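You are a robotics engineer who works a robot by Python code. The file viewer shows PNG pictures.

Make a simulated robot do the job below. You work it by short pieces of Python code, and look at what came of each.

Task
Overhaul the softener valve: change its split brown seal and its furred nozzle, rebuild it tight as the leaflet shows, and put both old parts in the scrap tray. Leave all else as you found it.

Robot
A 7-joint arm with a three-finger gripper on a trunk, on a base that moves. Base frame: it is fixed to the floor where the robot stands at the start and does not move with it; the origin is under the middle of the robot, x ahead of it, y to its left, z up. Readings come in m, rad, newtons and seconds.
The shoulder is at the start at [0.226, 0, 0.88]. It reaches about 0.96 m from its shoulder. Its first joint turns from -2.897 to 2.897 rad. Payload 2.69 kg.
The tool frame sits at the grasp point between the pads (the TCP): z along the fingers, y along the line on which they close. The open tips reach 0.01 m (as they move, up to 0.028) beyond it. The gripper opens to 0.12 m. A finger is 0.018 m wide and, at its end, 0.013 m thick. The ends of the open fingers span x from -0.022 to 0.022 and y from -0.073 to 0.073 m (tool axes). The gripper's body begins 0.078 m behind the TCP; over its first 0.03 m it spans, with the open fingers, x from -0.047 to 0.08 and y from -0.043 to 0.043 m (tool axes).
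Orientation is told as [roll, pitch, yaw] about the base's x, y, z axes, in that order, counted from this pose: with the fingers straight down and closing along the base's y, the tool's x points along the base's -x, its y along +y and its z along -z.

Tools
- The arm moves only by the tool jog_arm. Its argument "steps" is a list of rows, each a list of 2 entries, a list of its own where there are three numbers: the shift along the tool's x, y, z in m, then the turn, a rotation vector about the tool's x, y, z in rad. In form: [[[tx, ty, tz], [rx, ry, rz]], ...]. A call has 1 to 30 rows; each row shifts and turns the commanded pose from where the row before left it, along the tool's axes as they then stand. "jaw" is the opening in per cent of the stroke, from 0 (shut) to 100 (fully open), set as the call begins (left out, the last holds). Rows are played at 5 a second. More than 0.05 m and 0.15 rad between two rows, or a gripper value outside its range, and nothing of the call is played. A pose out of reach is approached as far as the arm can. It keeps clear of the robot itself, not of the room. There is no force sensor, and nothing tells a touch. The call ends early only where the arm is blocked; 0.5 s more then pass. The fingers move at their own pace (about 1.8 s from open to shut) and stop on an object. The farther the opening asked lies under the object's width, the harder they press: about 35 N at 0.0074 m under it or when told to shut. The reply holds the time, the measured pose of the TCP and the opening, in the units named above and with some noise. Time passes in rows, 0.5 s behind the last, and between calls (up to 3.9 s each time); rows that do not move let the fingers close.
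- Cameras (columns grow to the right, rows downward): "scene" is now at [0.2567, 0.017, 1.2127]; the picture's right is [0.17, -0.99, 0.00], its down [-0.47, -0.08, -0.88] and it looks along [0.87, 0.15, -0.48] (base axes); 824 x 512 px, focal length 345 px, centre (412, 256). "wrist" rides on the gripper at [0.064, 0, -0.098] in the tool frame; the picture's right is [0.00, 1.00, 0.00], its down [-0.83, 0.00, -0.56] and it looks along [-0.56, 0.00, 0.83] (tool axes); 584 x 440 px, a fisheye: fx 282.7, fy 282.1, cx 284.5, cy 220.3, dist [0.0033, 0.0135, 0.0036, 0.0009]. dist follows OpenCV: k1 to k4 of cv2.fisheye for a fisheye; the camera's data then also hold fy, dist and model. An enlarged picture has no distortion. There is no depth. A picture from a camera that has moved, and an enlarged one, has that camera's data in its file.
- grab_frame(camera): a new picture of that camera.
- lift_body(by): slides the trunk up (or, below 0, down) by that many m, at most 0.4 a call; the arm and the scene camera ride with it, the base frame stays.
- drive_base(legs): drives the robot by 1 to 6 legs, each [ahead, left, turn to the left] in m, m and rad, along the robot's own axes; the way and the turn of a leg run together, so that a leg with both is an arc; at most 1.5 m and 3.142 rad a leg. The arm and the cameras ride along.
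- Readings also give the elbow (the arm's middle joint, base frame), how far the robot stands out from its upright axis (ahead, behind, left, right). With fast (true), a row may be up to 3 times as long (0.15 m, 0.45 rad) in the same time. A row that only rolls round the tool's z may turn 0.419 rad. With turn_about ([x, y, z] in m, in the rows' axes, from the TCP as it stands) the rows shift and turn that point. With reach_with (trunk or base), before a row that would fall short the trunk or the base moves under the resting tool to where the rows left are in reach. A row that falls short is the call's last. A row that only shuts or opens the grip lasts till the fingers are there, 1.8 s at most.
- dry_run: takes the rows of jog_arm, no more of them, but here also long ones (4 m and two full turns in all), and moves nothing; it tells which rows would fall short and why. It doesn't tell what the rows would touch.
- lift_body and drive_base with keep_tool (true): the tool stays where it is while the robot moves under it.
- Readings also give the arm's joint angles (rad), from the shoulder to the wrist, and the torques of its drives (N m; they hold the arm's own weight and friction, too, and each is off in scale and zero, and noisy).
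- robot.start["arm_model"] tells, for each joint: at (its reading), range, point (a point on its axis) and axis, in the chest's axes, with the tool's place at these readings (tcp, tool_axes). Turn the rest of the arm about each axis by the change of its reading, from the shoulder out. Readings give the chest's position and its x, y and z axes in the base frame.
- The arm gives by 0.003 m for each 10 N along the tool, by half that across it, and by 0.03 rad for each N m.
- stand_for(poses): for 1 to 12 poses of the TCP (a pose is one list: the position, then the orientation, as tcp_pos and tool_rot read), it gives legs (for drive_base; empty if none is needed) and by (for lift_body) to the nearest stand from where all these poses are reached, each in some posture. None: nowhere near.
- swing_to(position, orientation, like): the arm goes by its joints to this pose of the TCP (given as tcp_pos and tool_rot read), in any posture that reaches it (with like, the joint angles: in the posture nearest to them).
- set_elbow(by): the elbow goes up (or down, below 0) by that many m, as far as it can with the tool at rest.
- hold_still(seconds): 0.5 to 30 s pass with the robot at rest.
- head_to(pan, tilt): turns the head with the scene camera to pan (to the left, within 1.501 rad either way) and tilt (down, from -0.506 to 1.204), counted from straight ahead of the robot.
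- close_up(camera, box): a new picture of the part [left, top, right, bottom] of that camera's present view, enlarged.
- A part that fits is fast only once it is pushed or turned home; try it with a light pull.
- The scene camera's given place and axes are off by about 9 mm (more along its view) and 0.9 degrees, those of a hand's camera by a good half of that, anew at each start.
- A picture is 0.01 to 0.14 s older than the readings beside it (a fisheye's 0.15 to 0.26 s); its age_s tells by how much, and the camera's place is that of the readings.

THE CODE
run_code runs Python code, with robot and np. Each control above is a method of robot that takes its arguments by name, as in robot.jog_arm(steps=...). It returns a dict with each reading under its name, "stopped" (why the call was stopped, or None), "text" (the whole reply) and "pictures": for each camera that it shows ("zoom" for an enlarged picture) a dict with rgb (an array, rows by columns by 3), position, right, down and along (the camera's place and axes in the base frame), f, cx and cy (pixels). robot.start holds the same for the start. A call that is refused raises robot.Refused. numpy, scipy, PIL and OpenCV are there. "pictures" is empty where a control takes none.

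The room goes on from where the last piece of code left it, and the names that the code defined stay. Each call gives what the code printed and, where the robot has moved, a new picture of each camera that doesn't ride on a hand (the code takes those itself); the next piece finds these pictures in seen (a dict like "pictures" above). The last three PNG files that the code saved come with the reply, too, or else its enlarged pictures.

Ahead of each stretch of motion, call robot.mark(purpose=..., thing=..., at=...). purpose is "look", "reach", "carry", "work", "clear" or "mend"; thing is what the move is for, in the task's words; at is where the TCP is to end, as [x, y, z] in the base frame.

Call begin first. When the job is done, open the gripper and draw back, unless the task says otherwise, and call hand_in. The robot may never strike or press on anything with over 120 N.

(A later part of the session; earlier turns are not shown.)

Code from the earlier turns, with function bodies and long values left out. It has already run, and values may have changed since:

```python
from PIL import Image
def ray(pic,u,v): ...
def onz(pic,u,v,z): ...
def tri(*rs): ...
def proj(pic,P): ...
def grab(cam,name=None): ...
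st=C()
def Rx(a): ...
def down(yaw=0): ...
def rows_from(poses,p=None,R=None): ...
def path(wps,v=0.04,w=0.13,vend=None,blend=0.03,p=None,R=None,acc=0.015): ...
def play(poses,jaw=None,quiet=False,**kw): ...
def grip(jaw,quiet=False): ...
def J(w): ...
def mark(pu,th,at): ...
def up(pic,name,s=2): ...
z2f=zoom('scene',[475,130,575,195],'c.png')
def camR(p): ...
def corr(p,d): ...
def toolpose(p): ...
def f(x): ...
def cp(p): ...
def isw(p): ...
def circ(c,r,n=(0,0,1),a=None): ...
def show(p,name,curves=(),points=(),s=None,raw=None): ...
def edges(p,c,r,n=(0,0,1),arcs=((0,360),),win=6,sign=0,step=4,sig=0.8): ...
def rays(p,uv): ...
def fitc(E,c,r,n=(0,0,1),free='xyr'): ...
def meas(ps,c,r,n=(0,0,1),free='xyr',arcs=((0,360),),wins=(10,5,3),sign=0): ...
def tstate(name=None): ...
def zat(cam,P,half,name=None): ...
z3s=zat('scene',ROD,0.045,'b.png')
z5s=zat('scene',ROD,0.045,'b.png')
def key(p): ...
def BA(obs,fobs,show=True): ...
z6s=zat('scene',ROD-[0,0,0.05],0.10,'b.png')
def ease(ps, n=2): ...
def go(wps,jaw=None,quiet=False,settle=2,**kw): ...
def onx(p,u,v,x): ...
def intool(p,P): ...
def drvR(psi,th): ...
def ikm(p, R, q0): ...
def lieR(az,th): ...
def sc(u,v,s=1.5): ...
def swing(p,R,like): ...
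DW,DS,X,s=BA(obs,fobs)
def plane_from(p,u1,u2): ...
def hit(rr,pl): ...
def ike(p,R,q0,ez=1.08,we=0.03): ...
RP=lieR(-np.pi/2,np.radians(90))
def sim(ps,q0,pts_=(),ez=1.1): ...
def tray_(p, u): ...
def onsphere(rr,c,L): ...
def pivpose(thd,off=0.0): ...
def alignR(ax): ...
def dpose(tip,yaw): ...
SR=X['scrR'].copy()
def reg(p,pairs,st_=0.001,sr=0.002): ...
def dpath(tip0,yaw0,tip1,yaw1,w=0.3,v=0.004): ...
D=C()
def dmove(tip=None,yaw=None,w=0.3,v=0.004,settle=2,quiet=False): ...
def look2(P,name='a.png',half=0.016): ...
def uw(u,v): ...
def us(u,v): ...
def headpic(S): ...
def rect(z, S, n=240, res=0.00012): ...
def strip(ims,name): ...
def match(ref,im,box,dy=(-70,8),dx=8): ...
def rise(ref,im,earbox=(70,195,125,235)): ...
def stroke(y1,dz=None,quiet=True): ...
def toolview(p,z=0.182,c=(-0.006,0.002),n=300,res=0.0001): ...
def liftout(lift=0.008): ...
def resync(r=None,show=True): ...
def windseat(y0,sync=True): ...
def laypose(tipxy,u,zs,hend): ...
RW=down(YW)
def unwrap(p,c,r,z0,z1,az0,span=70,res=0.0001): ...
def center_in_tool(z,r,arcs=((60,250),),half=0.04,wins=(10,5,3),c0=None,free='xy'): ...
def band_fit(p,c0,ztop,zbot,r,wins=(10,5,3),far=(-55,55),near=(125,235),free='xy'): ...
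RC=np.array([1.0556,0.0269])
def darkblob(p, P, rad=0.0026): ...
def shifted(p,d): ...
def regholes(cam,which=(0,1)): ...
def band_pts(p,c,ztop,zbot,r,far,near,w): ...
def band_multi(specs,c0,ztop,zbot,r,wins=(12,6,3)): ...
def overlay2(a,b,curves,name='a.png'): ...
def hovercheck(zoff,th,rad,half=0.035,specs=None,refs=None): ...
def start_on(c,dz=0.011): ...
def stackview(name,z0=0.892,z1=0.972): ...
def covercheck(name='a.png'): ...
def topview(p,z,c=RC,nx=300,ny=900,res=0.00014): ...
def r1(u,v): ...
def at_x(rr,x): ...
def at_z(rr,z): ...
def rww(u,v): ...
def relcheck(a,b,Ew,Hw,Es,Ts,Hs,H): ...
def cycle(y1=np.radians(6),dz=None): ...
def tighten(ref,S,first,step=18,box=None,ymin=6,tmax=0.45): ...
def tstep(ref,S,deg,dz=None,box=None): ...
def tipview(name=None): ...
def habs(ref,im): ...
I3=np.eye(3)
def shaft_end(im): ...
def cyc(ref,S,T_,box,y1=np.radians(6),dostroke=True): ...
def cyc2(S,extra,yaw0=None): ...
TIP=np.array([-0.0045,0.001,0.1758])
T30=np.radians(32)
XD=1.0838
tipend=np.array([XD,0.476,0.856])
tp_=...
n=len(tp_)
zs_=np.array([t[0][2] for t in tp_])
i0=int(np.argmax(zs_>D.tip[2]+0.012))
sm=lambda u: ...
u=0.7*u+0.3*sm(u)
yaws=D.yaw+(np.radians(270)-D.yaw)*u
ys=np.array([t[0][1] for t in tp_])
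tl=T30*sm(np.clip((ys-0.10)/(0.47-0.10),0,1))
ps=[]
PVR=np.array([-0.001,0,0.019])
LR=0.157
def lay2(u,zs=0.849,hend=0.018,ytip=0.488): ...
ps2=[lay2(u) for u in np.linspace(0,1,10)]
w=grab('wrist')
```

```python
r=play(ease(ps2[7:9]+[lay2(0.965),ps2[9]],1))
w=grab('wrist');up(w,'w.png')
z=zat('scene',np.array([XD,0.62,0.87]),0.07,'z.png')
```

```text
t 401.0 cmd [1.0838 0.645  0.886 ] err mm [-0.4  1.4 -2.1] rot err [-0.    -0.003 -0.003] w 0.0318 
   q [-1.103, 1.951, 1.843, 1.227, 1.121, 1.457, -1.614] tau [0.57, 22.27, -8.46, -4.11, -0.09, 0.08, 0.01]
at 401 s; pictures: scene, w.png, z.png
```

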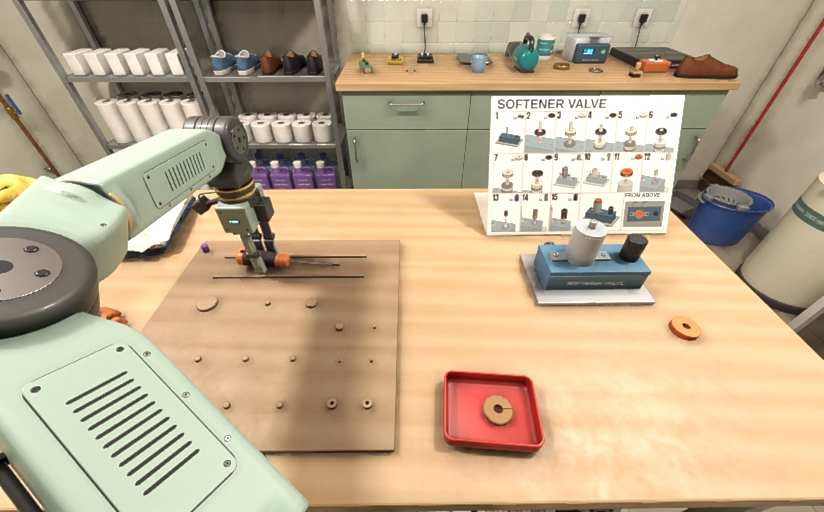

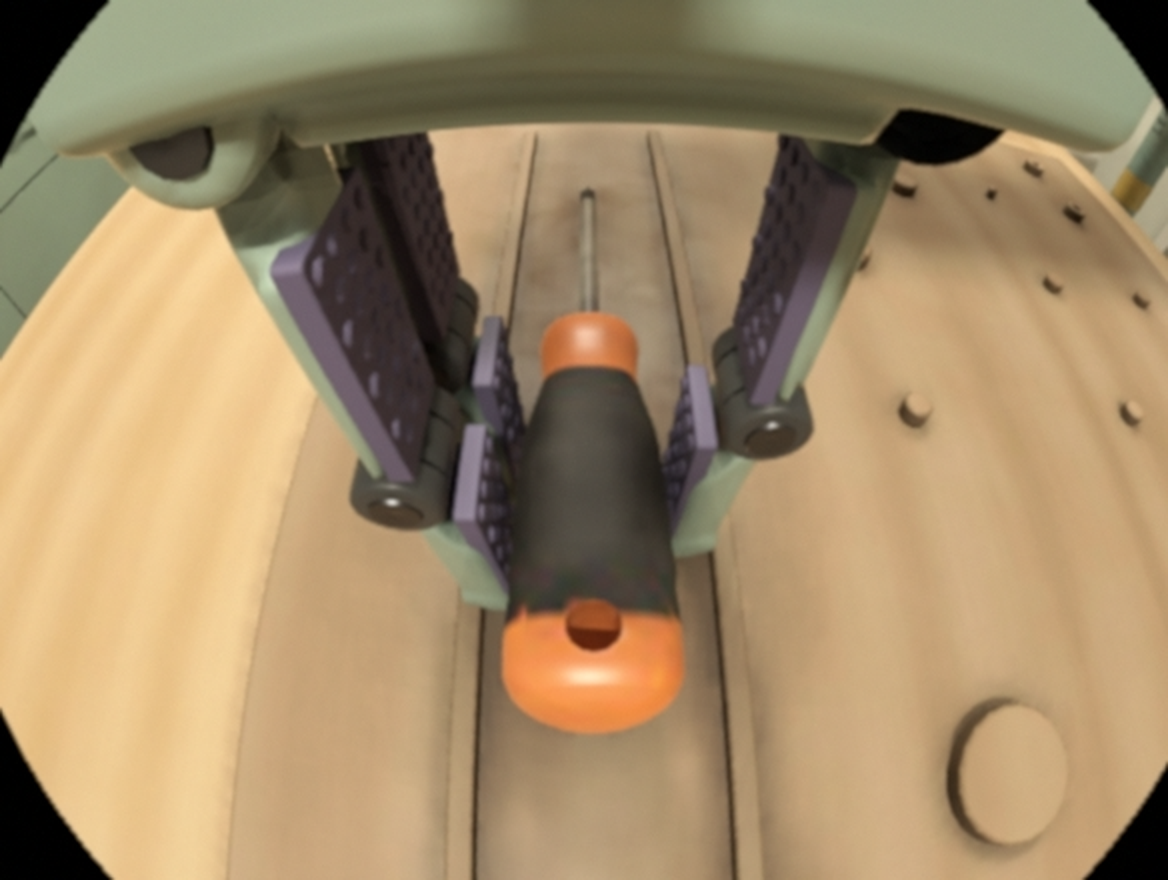

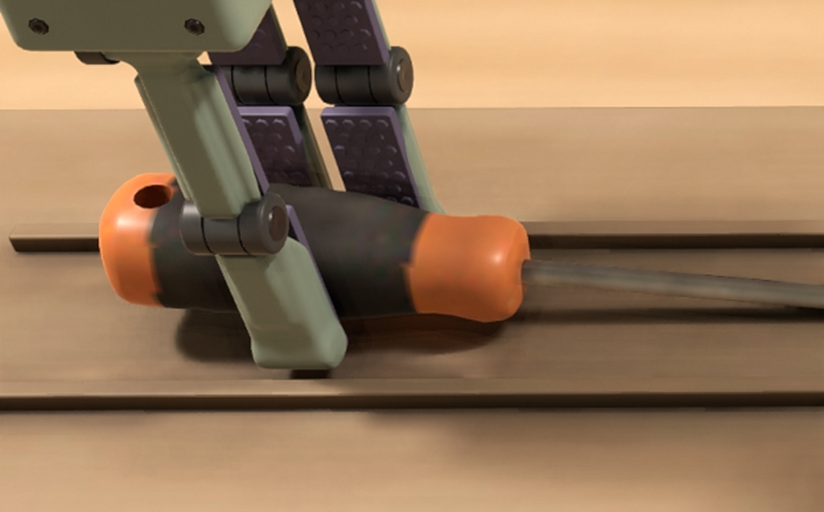

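```python
for i,(p_,R_,r_) in enumerate(st.log[:6]):
    print(i,r_['time_s'],np.round(p_,4),np.round(np.array(r_['tcp_pos'])-p_,4),np.round(R_[:,0],2),r_['gripper_width'],r_['joint torques'])
zwh=zat('scene',X['wheelP'],0.035,'z.png')
zr=zat('scene',X['rodtop']-[0,0,0.008],0.025,'z2.png')
zc=zat('scene',np.array([1.0561,-0.0691,0.925]),0.04,'z3.png')
```

```text
0 8.4 [1.0626 0.027  1.05  ] [ 0.0004 -0.0021  0.002 ] [-1.  0.  0.] 0.058 [-0.13, 21.71, -7.9, -2.05, 0.01, 0.02, -0.15]
1 9.8 [1.055 0.027 1.   ] [ 0.     -0.0014  0.0003] [-1.  0.  0.] 0.058 [0.29, 21.37, -8.87, -2.2, -0.17, 0.19, -0.08]
2 10.9 [1.054  0.0285 1.0005] [-0.0006 -0.0023  0.0013] [-1.  0.  0.] 0.0422 [-1.85, 20.75, -8.68, -2.37, 0.16, 0.67, -0.04]
3 11.8 [1.054  0.0285 1.0055] [ 0.0006 -0.0018 -0.0003] [-1.  0.  0.] 0.0422 [-2.06, 21.79, -8.35, -2.6, 0.33, 0.84, 0.01]
4 14.3 [ 0.93   -0.13    0.8805] [-0.0014 -0.0024  0.0012] [-1.  0.  0.] 0.0422 [-0.37, 19.04, -10.13, -2.39, -0.03, -0.01, -0.03]
5 15.4 [ 0.93   -0.13    0.8648] [-0.0005 -0.0002  0.0044] [-1.  0.  0.] 0.0422 [-0.65, 17.78, -8.34, -1.75, -0.13, 0.43, -0.04]
at 401 s; pictures: z.png, z2.png, z3.png
```

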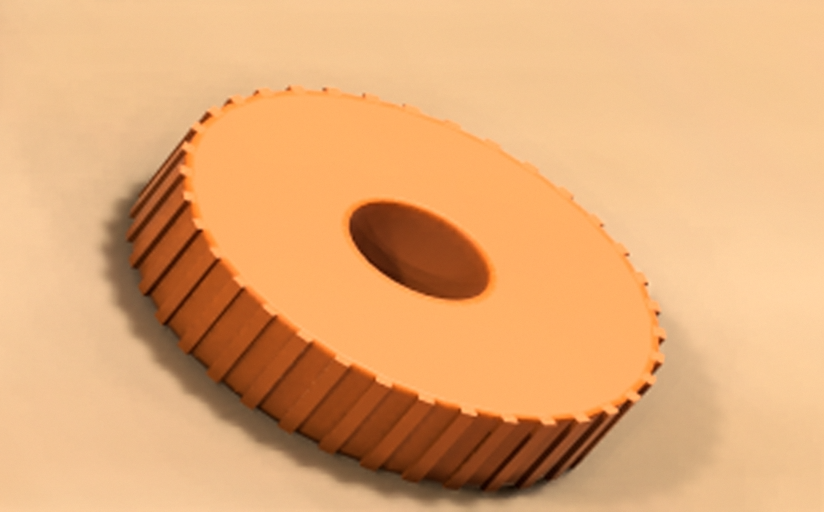

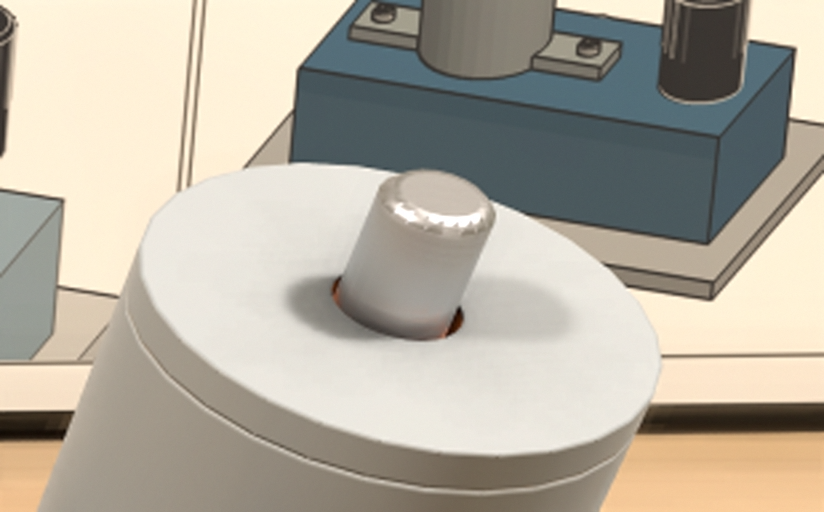

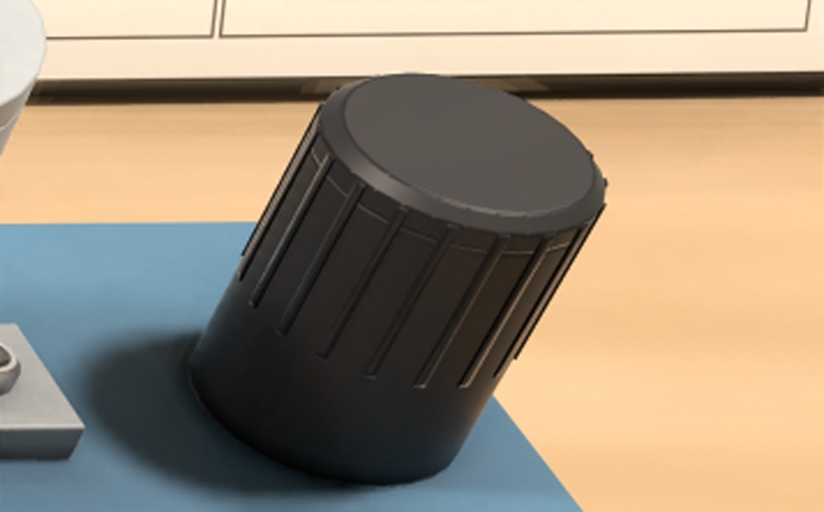

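```python
WP=onz(cp(zwh),420,248,0.8498);print(WP)
mark('clear','screwdriver',st.p+[0,0,0.06])
grip(J(0.044),quiet=True)
st.p=st.p+np.array([-0.0005,0.0012,-0.0015])
p0=st.p.copy()
ps=ease(path([(p0+[0,0,0.07],RP),(np.array([0.93,0.16,0.985]),down(np.radians(190))),(np.array([WP[0]-0.003,WP[1]+0.02,0.95]),RW),(np.array([WP[0],WP[1],0.897]),RW)],v=0.07,w=0.2,blend=[0.04,0.15,0.04],acc=0.02),2)
print(len(ps));print(robot.dry_run(steps=rows_from(ps))['text'][:200])
k=3
r=play(ps[:k],fast=True,quiet=True) if False else None
mark('reach','orange wheel',[WP[0],WP[1],0.8695])
r=play(ps,jaw=J(0.058),fast=True)
a,b=look2(WP,'a.png',0.035)
z=zat('scene',np.array([XD,0.6,0.86]),0.08,'z.png')
```

```text
[ 0.9314 -0.1303  0.8498]
18
every row is in reach
t 405.7 cmd [ 0.9314 -0.1303  0.897 ] err mm [-3.4 -1.  -1.7] rot err [ 0.004  0.001 -0.004] w 0.0575 
   q [0.25, 1.822, 1.613, 1.248, 1.318, 1.616, -0.972] tau [-0.46, 21.1, -9.04, -2.24, 0.0, -0.1, -0.13]
at 406 s; pictures: scene, a.png, z.png
```

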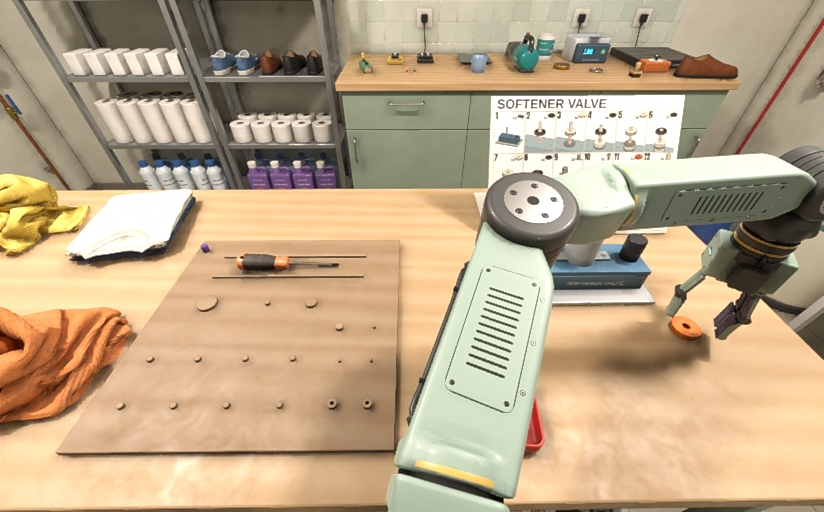

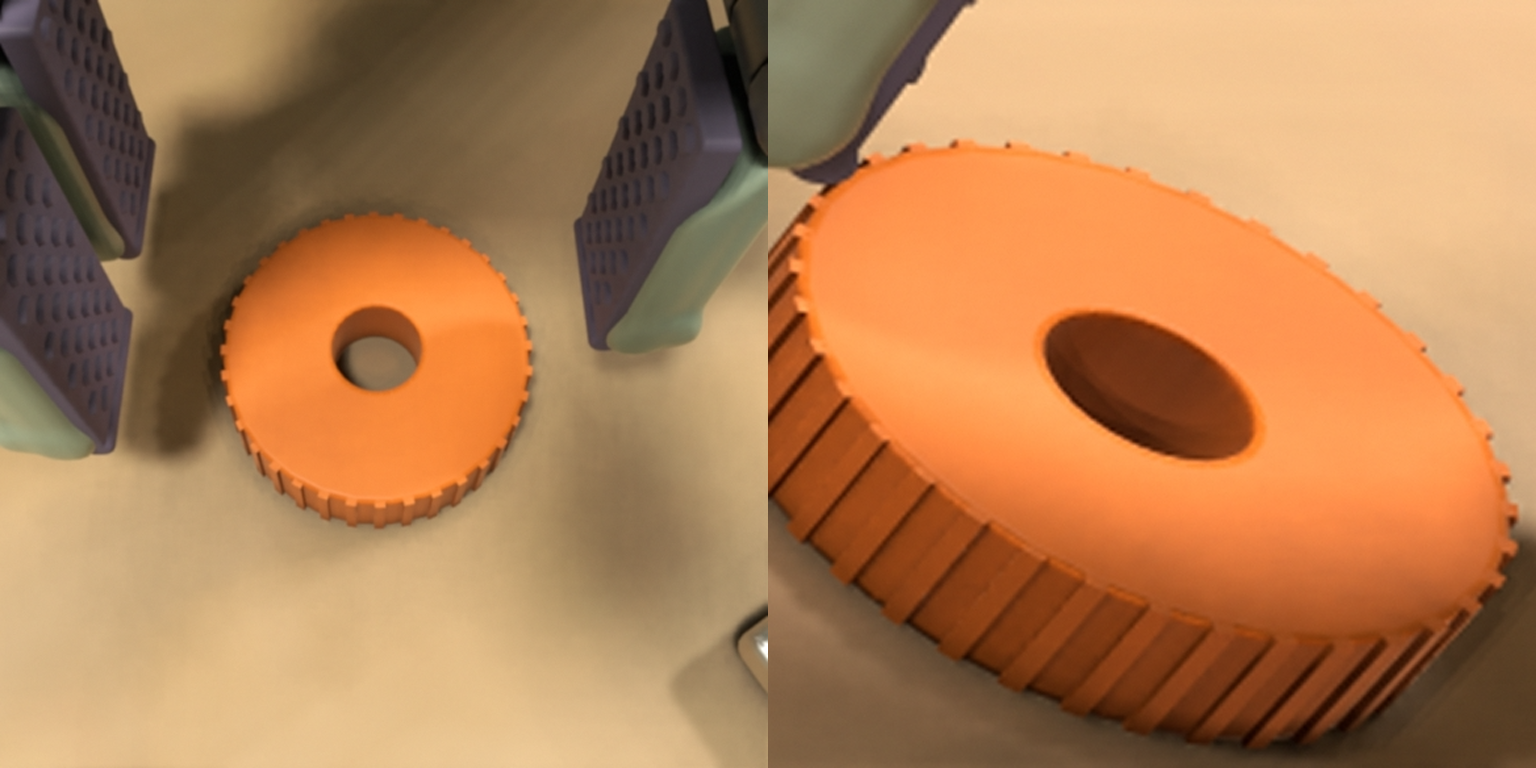

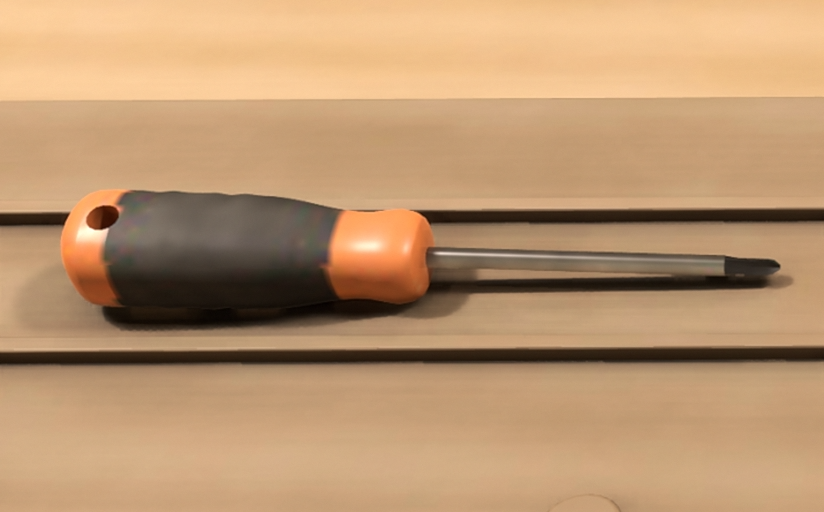

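```python
Pw,e=tri(ray(cp(a),*uw(377,349)),ray(cp(b),*us(1150,386)));print(Pw,e)
Pw2=onz(cp(a),*uw(377,349),0.8498);tp,tR=tstate();print(Pw2,intool(a,Pw2))
d=Pw2[:2]-(tp+tR@[0,0.0007,tp[2]-0.845])[:2];print('shift',d)
ez=((np.array(st.last['tcp_pos'])-st.p)[2]+(tp-st.p)[2])/2
st.p=st.p+np.array([-d[0],-d[1],ez])*1.0
tg=np.array([WP[0],WP[1],0.8697])
go([tg+[0,0,0.012],tg],v=0.012,blend=0.004,settle=1)
r=grip(J(0.036))
a,b=look2(WP,'a.png',0.035)
```

```text
[ 0.9312 -0.1307  0.8494] [0.0003 0.0003]
cam-tool [ 0.9285 -0.1322  0.8946] err mm [-2.91 -1.9  -2.43] rot err mrad [ 3.8  0.8 -0.8]
[ 0.9311 -0.131   0.8498] [ 0.0018 -0.0023  0.0448]
shift [0.003  0.0017]
t 406.6 cmd [ 0.9314 -0.1303  0.8697] err mm [ 0.5  1.3 -0.6] rot err [ 0.004  0.001 -0.003] w 0.0575 
   q [0.239, 1.792, 1.635, 1.267, 1.34, 1.581, -0.974] tau [-0.24, 20.8, -9.14, -1.74, 0.0, -0.08, -0.07]
t 408.0 cmd [ 0.9314 -0.1303  0.8697] err mm [ 0.6  1.5 -0.6] rot err [ 0.004  0.001 -0.003] w 0.0423 
   q [0.237, 1.792, 1.635, 1.267, 1.34, 1.581, -0.974] tau [0.19, 21.27, -9.45, -2.38, -0.07, 0.04, -0.08]
at 408 s; pictures: scene, a.png
```

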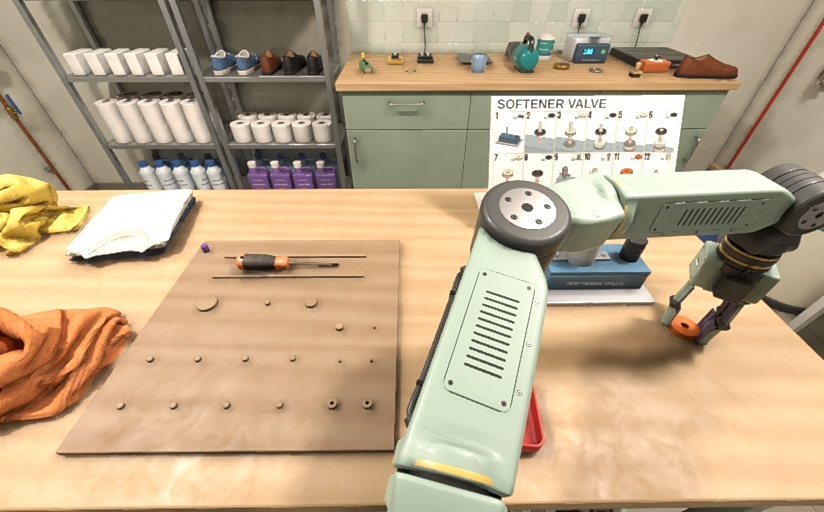

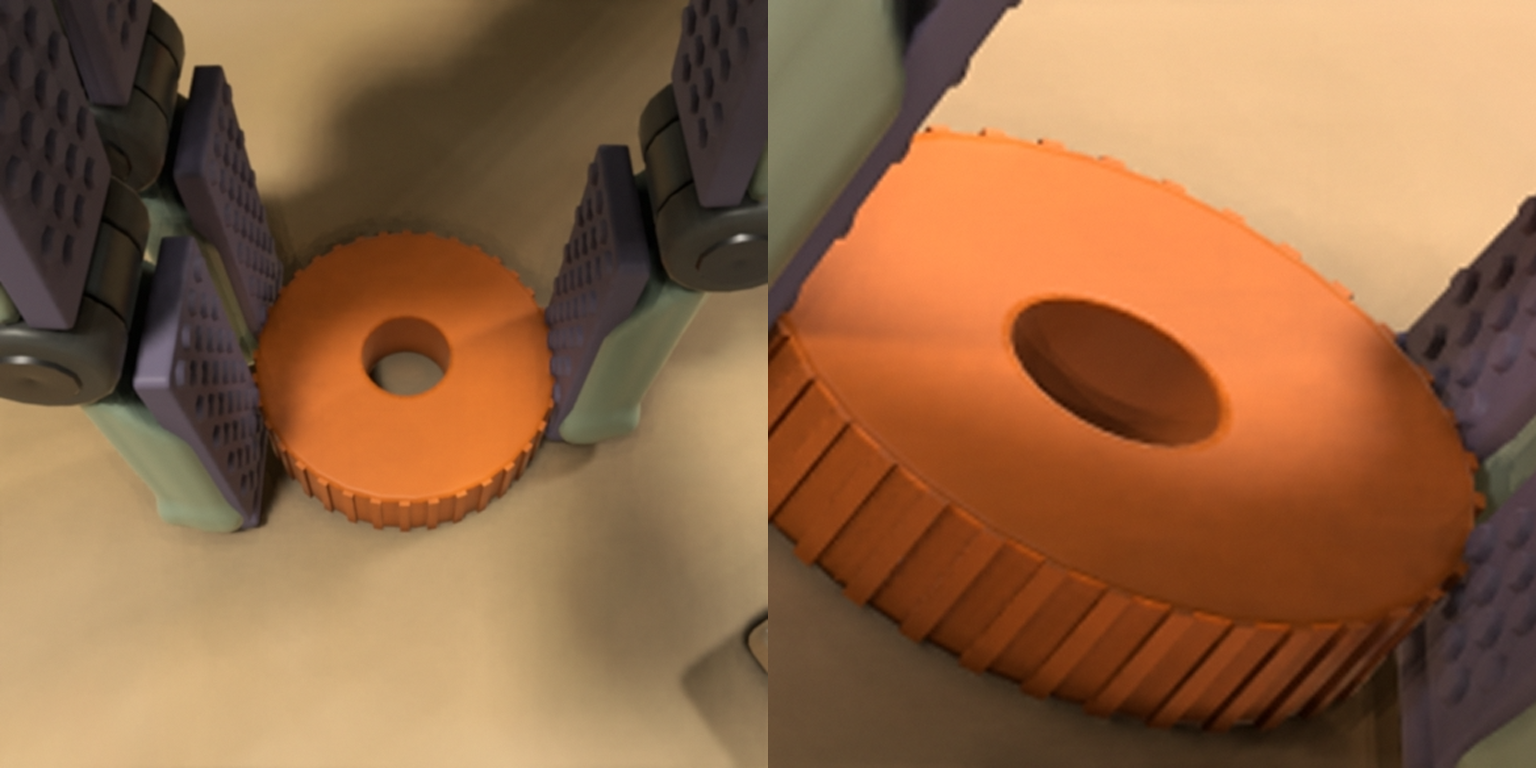

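```python
WT=intool(a,onz(cp(a),*uw(406.5,356),0.8498));print(WT)
st.p=st.p+np.array([0.0003,0.0008,-0.0003])
tg=np.r_[RC[:2],0.9835+0.004+0.012]-RW@WT;print(tg)
mark('carry','orange wheel',tg-[0,0,0.0165])
r=go([st.p+[0,0,0.06],np.array([0.985,-0.06,1.035]),tg+[0,0,0.012],tg],v=0.04,blend=[0.04,0.04,0.01],acc=0.01)
a,b=look2(np.r_[RC[:2],0.988],'a.png',0.03);tstate()
```

```text
[-0.0005 -0.      0.0196]
[1.0561 0.0266 1.0191]
t 410.7 cmd [1.0561 0.0266 1.0191] err mm [ 1.  -1.9  2.5] rot err [ 0.004  0.001 -0.003] w 0.0423 
   q [-0.028, 1.965, 1.501, 1.075, 1.25, 1.817, -0.576] tau [-0.45, 21.1, -8.07, -2.55, -0.1, -0.05, -0.04]
cam-tool [1.0589 0.0259 1.0216] err mm [ 2.79 -0.69  2.42] rot err mrad [ 5.3 -0.2 -1.1]
at 411 s; pictures: scene, a.png
```

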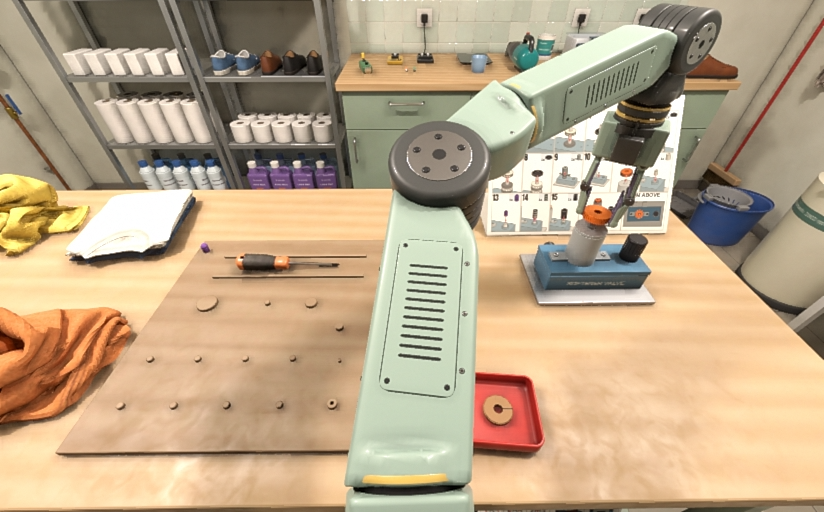

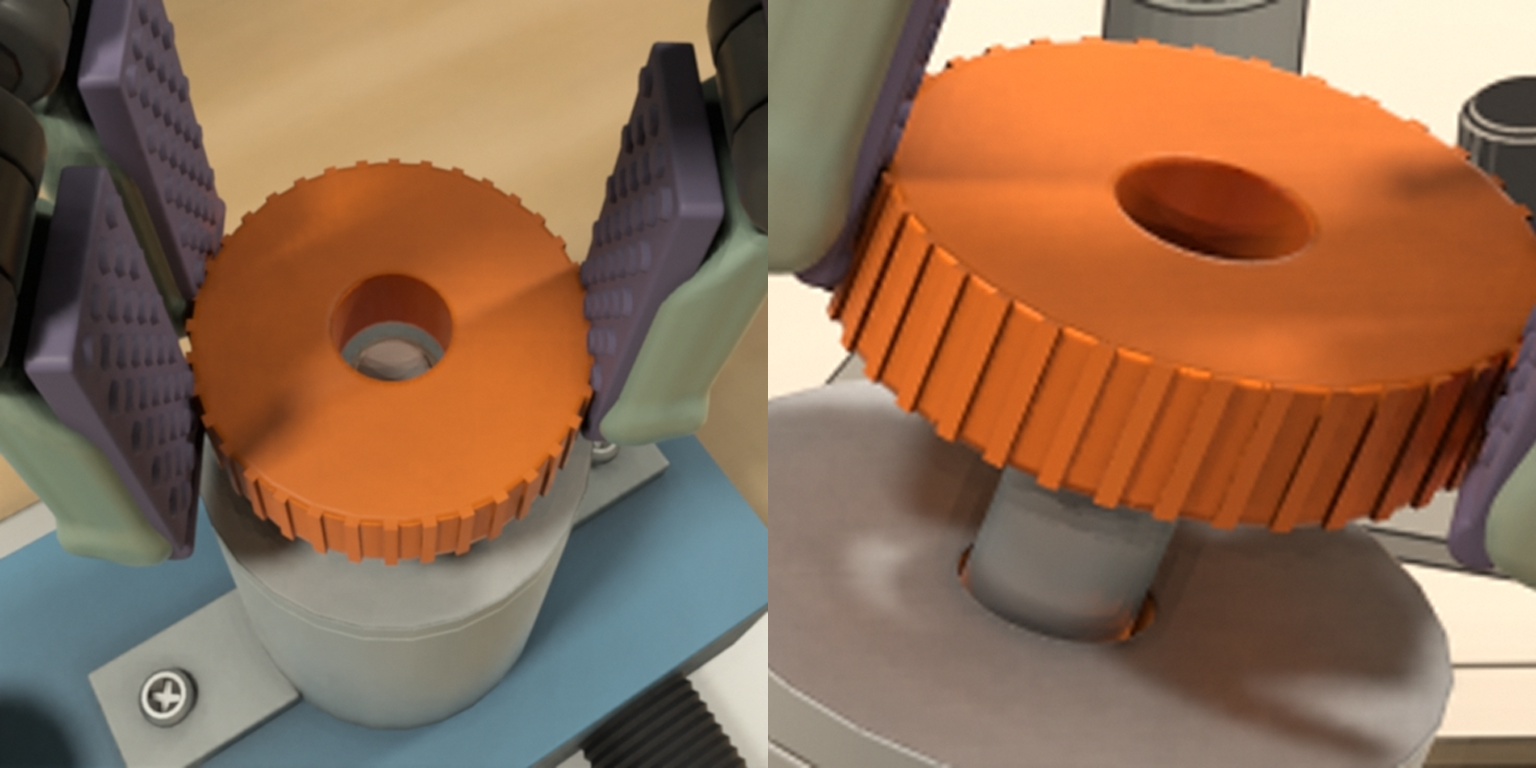

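```python
v=np.r_[RC[:2]-cp(a)['position'][:2],0];v/=np.linalg.norm(v)
far=np.r_[RC[:2],0.9828]+v*0.0057
print(np.round(proj(cp(a),np.array([far,SR])),1),np.round([uw(393,333),uw(165,692)],1))
print(np.round(proj(cp(b),np.r_[RC[:2],0.970]),1),np.round(us(1057,590),1))
a2=reg(a,[(far,np.array(uw(393,333))),(SR,np.array(uw(165,692)))]);b2=reg(b,[(np.r_[RC[:2],0.970],np.array(us(1057,590)))])
Pw,e=tri(ray(cp(a2),*uw(391,326)),ray(cp(b2),*us(1215,208)));print(Pw,e,(Pw[:2]-RC[:2])*1e3,intool(a2,Pw))
overlay2(a2,b2,[circ(Pw,0.0063),circ(Pw-[0,0,0.012],0.0063),circ(np.r_[RC[:2],0.9825],0.006),circ(np.r_[RC[:2],0.970],0.006),circ(np.r_[RC[:2],0.970],0.027)])
```

```text
[[289.5 325.9]
 [463.6  52.8]] [[284.3 329.9]
 [457.7  56.9]]
[[347.6 386.8]] [348.5 393.2]
[1.0583 0.0253 1.0018] [0.0002 0.0002] [ 2.662  -1.6038] [-0.001   0.0001  0.0201]
at 411 s; pictures: a.png
```

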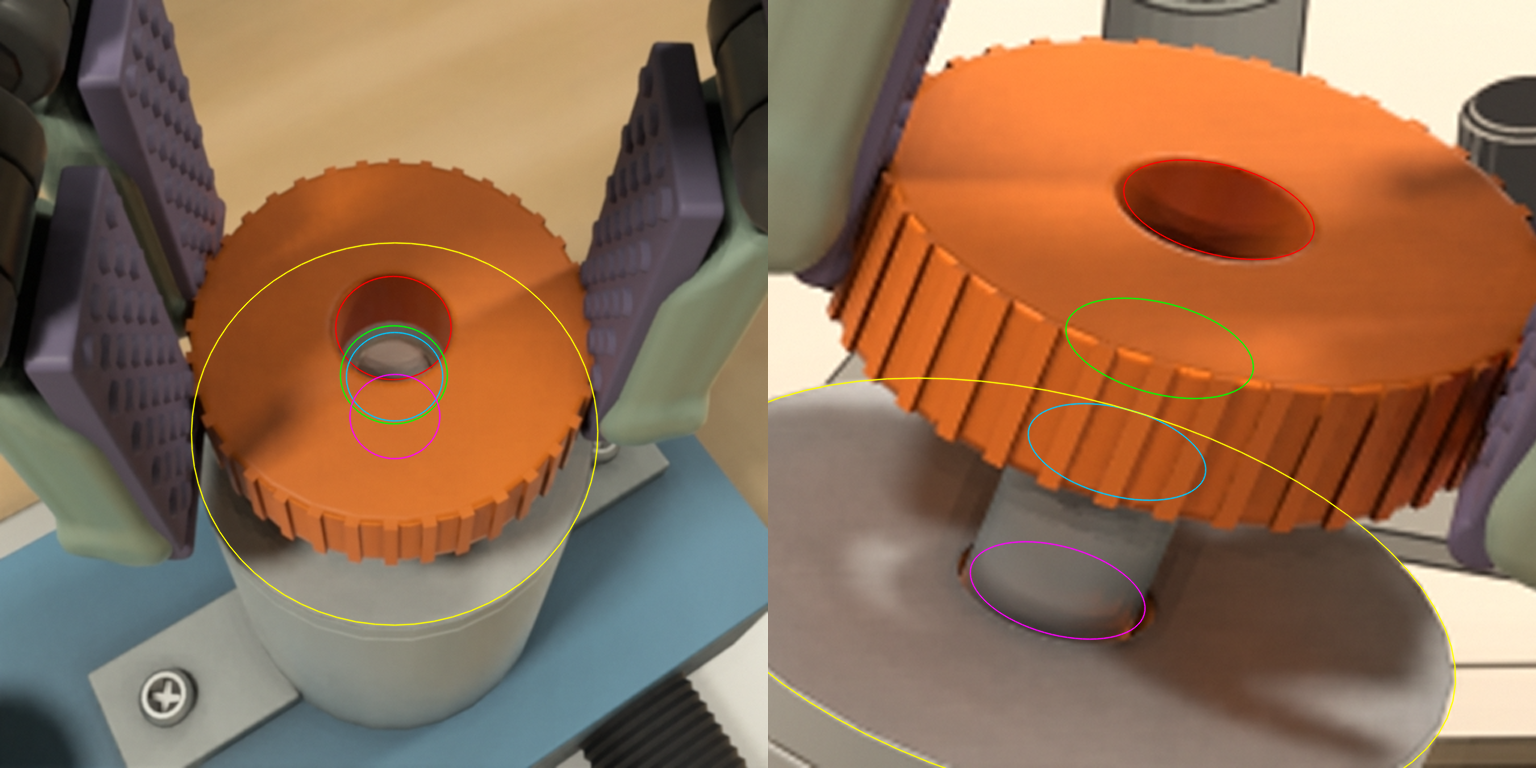

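```python
d=np.r_[RC[:2]-Pw[:2],0]*0.93;p0=st.p+d
r=go([p0-[0,0,0.002],p0-[0,0,0.0115]],v=0.003,blend=0.001,settle=1)
a,b=look2(np.r_[RC[:2],0.984],'a.png',0.03);tstate()
```

```text
t 412.0 cmd [1.0536 0.0281 1.0076] err mm [ 0.6 -0.8  1.3] rot err [ 0.004  0.001 -0.003] w 0.0423 
   q [-0.051, 1.951, 1.503, 1.122, 1.251, 1.796, -0.597] tau [-0.21, 20.8, -8.29, -2.7, -0.05, 0.11, -0.04]
cam-tool [1.0567 0.0258 1.0105] err mm [ 3.08 -2.33  2.81] rot err mrad [ 4.2  0.4 -0.4]
at 412 s; pictures: scene, a.png
```

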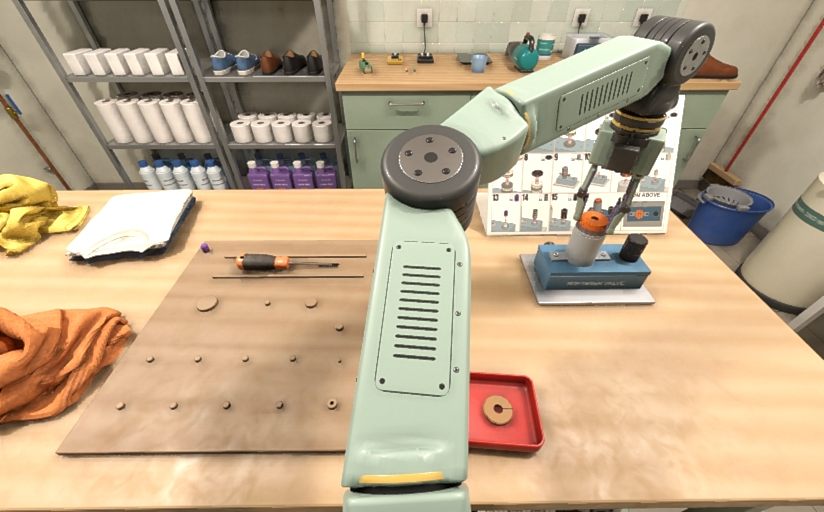

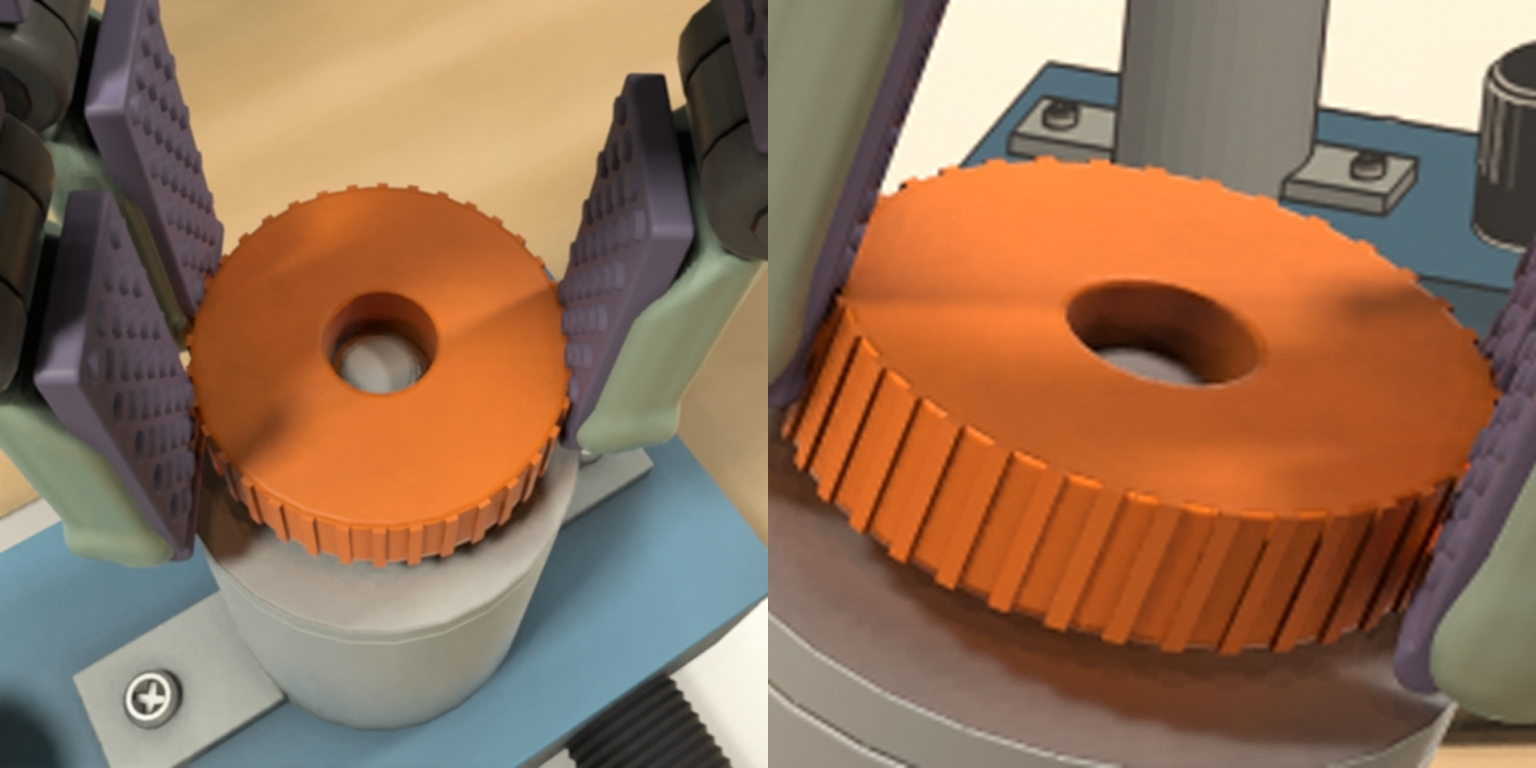

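```python
mark('work','orange wheel',st.p-[0,0,0.0075])
r=go([st.p-[0,0,0.0145]],v=0.003,settle=1)
a,b=look2(np.r_[RC[:2],0.980],'a.png',0.03);tstate()
```

```text
t 413.3 cmd [1.0536 0.0281 0.9931] err mm [ 1.1 -0.2  8.5] rot err [-0.002 -0.005  0.003] w 0.042 
   q [-0.063, 1.941, 1.504, 1.147, 1.258, 1.775, -0.609] tau [-0.14, 13.75, -3.78, -0.74, -0.36, 0.83, 0.04]
cam-tool [1.0561 0.0259 1.0019] err mm [ 2.5  -2.23  8.8 ] rot err mrad [-1.3 -5.7  2.4]
at 413 s; pictures: scene, a.png
```

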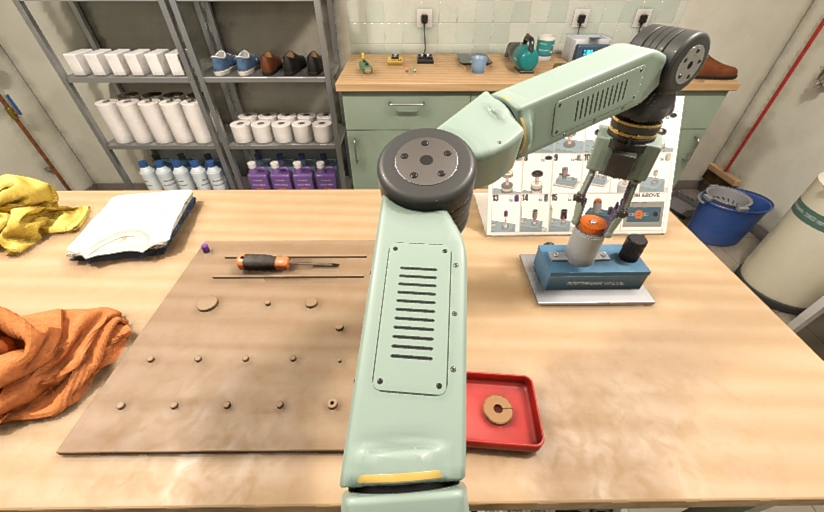

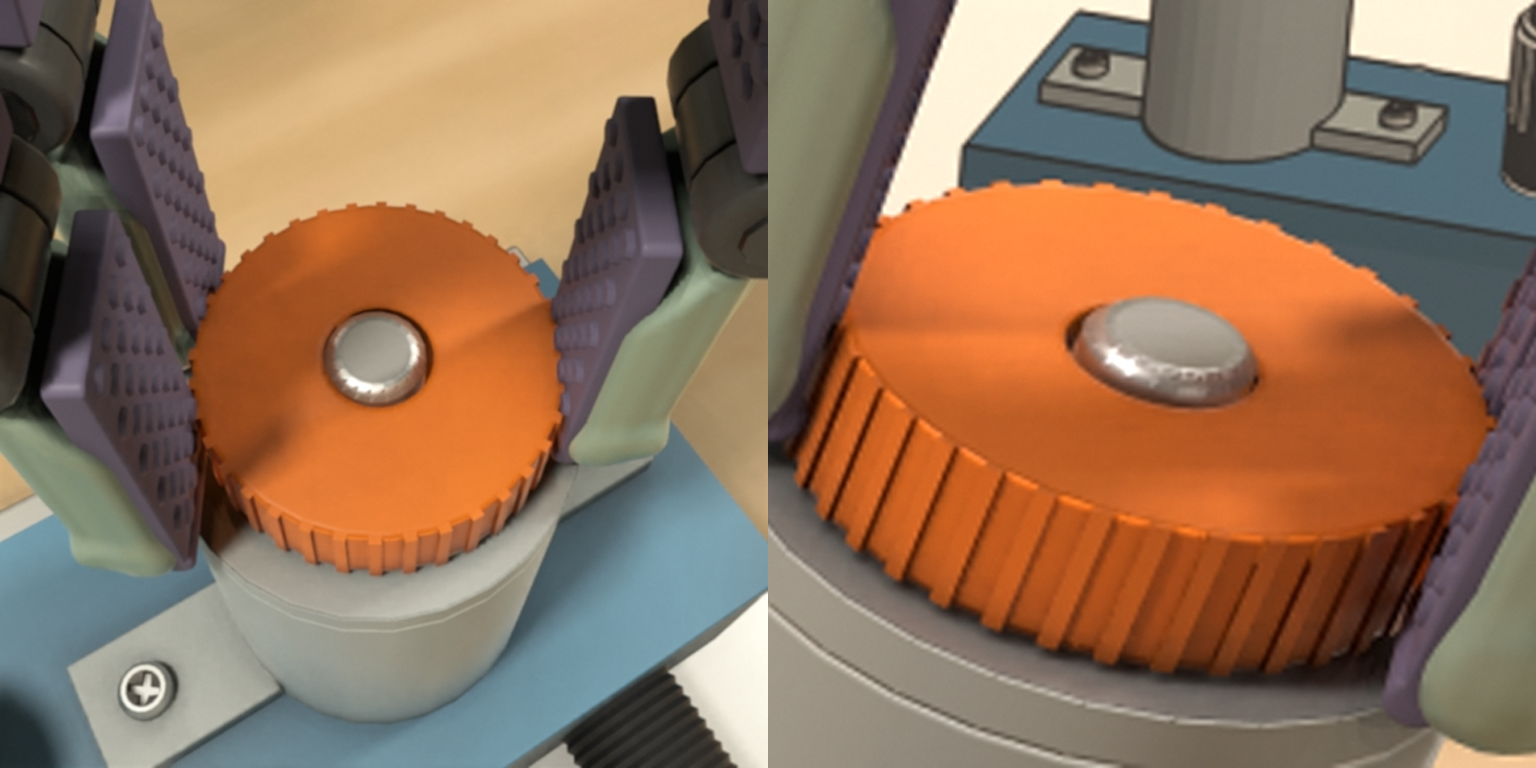

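```python
WH=np.r_[RC[:2],0.976]
def rectz(S,half=0.03,res=0.00022):
    z=zat('scene',S,half);return rect(z,S,n=300,res=res)
w0=rectz(WH)
r=go([st.p+[0,0,0.0080]],v=0.003,settle=1)
w1=rectz(WH);tstate()
def mt(ref,im,box,res):
    m=match(ref,im,box,dy=(-14,14));return round(m[0]*res/0.00012,2),round(m[1]*res/0.00012,2),round(float(m[2]),2)
Image.fromarray(np.hstack([w0,w1])).resize((1500,750),Image.LANCZOS).save('a.png')
print('wheel',mt(w0,w1,(110,150,190,200),0.00022),'rod',mt(w0,w1,(130,112,170,130),0.00022))
```

```text
t 414.6 cmd [1.0536 0.0281 1.0011] err mm [ 0.3 -1.1  0.4] rot err [-0.002  0.001 -0.006] w 0.0413 
   q [-0.063, 1.943, 1.503, 1.147, 1.255, 1.778, -0.604] tau [-0.82, 22.07, -8.08, -3.18, 0.24, 0.85, 0.03]
cam-tool [1.0559 0.0266 1.0023] err mm [ 2.33 -1.48  1.17] rot err mrad [ 0.5 -1.8 -4.4]
wheel (np.float64(1.08), np.float64(-1.32), 0.89) rod (np.float64(0.19), np.float64(0.22), 0.62)
at 415 s; pictures: scene, a.png
```

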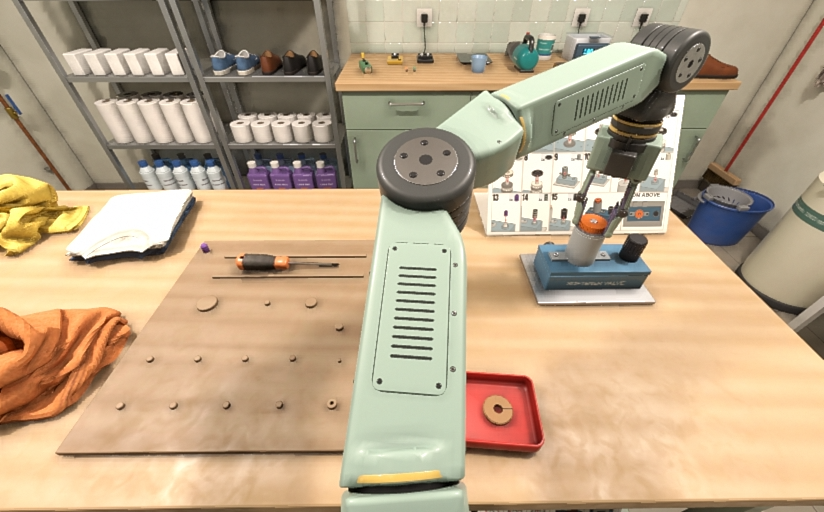

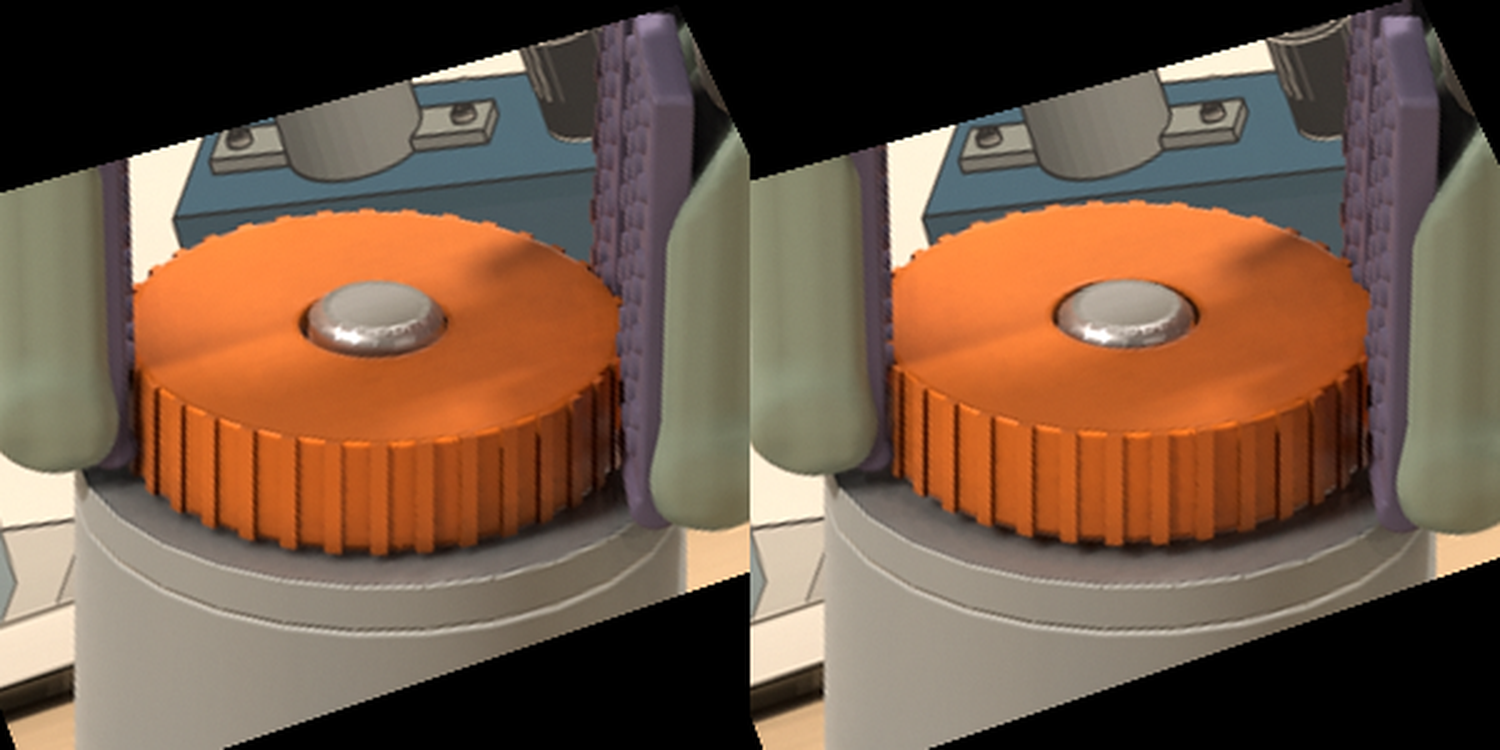

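```python
import os
fs=sorted(os.listdir('.'));print(len(fs),fs[:80])
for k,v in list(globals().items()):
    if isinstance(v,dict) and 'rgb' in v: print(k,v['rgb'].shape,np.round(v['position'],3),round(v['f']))
```

```text
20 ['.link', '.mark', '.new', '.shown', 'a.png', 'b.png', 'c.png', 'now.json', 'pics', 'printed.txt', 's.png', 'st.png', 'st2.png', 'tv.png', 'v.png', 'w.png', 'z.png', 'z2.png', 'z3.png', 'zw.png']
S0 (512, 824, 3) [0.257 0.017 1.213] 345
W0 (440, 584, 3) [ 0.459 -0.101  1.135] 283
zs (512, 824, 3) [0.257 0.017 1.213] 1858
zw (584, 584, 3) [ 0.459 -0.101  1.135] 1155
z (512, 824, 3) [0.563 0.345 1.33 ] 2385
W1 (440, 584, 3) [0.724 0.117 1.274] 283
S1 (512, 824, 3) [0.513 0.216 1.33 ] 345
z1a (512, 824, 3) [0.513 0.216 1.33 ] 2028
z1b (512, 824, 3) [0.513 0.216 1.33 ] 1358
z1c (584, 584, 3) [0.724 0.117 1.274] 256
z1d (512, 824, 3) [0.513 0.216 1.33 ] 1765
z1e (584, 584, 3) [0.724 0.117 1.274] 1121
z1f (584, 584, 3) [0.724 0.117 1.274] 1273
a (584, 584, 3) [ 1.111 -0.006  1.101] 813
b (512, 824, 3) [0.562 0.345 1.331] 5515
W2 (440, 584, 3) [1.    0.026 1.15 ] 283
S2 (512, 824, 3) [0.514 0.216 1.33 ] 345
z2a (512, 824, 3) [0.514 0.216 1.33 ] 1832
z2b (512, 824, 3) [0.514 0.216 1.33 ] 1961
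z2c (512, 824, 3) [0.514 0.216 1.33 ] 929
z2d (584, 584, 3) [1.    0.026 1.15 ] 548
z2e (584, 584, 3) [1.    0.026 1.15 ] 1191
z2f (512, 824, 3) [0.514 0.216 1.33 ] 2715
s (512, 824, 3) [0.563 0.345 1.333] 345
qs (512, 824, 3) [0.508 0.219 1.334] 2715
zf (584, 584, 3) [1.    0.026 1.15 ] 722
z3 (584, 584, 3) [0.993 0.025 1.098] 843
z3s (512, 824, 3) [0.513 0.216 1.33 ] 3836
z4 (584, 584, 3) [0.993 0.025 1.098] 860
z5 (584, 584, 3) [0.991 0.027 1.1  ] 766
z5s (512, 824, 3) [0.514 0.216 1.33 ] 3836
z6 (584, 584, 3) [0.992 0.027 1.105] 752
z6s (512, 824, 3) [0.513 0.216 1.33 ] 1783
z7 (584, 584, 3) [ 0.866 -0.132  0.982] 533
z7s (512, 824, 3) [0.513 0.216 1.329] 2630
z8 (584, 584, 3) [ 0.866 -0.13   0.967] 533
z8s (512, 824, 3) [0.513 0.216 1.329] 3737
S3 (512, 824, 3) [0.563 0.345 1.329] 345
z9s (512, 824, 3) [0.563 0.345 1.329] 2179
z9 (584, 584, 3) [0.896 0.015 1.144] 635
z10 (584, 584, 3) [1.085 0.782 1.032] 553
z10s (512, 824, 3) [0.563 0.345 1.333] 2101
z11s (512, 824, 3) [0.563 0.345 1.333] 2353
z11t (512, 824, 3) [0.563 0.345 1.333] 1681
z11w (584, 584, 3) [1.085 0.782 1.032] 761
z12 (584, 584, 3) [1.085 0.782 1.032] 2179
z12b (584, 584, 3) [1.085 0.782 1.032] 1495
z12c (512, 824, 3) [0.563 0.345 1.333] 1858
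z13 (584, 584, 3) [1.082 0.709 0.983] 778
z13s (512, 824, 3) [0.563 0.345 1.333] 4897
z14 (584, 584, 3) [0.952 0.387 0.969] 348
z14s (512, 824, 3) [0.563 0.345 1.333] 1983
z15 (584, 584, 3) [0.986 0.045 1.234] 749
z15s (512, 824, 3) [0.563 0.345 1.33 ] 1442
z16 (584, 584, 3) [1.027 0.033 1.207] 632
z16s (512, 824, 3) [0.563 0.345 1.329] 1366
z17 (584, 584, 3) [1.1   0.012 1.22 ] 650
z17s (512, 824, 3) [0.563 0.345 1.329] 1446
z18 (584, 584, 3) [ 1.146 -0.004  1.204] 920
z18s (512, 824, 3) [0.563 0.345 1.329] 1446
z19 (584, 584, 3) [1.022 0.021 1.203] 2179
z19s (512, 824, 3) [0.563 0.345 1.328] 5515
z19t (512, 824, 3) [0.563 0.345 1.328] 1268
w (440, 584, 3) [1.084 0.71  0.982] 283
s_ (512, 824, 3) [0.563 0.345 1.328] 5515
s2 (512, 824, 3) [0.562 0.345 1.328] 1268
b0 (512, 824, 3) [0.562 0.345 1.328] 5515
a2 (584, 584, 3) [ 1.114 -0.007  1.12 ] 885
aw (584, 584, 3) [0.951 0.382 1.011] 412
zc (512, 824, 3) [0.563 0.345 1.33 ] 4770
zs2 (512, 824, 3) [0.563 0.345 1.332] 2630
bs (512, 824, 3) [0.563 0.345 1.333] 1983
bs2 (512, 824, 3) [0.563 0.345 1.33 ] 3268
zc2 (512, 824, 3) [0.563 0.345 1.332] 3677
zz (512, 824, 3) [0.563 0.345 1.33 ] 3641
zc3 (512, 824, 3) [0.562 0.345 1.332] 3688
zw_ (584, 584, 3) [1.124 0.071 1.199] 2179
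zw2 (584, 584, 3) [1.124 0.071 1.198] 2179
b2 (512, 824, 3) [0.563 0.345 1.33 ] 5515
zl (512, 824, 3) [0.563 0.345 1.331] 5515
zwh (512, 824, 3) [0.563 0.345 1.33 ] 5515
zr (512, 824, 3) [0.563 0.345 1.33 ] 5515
at 415 s; pictures: none, as the robot has not moved
```

```python
ims=[rect(q,WH,n=300,res=0.00022) for q in (z2f,z3s,z5s)]
Image.fromarray(np.vstack([np.hstack(ims),np.hstack([w0,w1,rect(z6s,WH,n=300,res=0.00022)])])).resize((1620,1080),Image.LANCZOS).save('a.png')
```

```text
at 415 s; pictures: a.png
```

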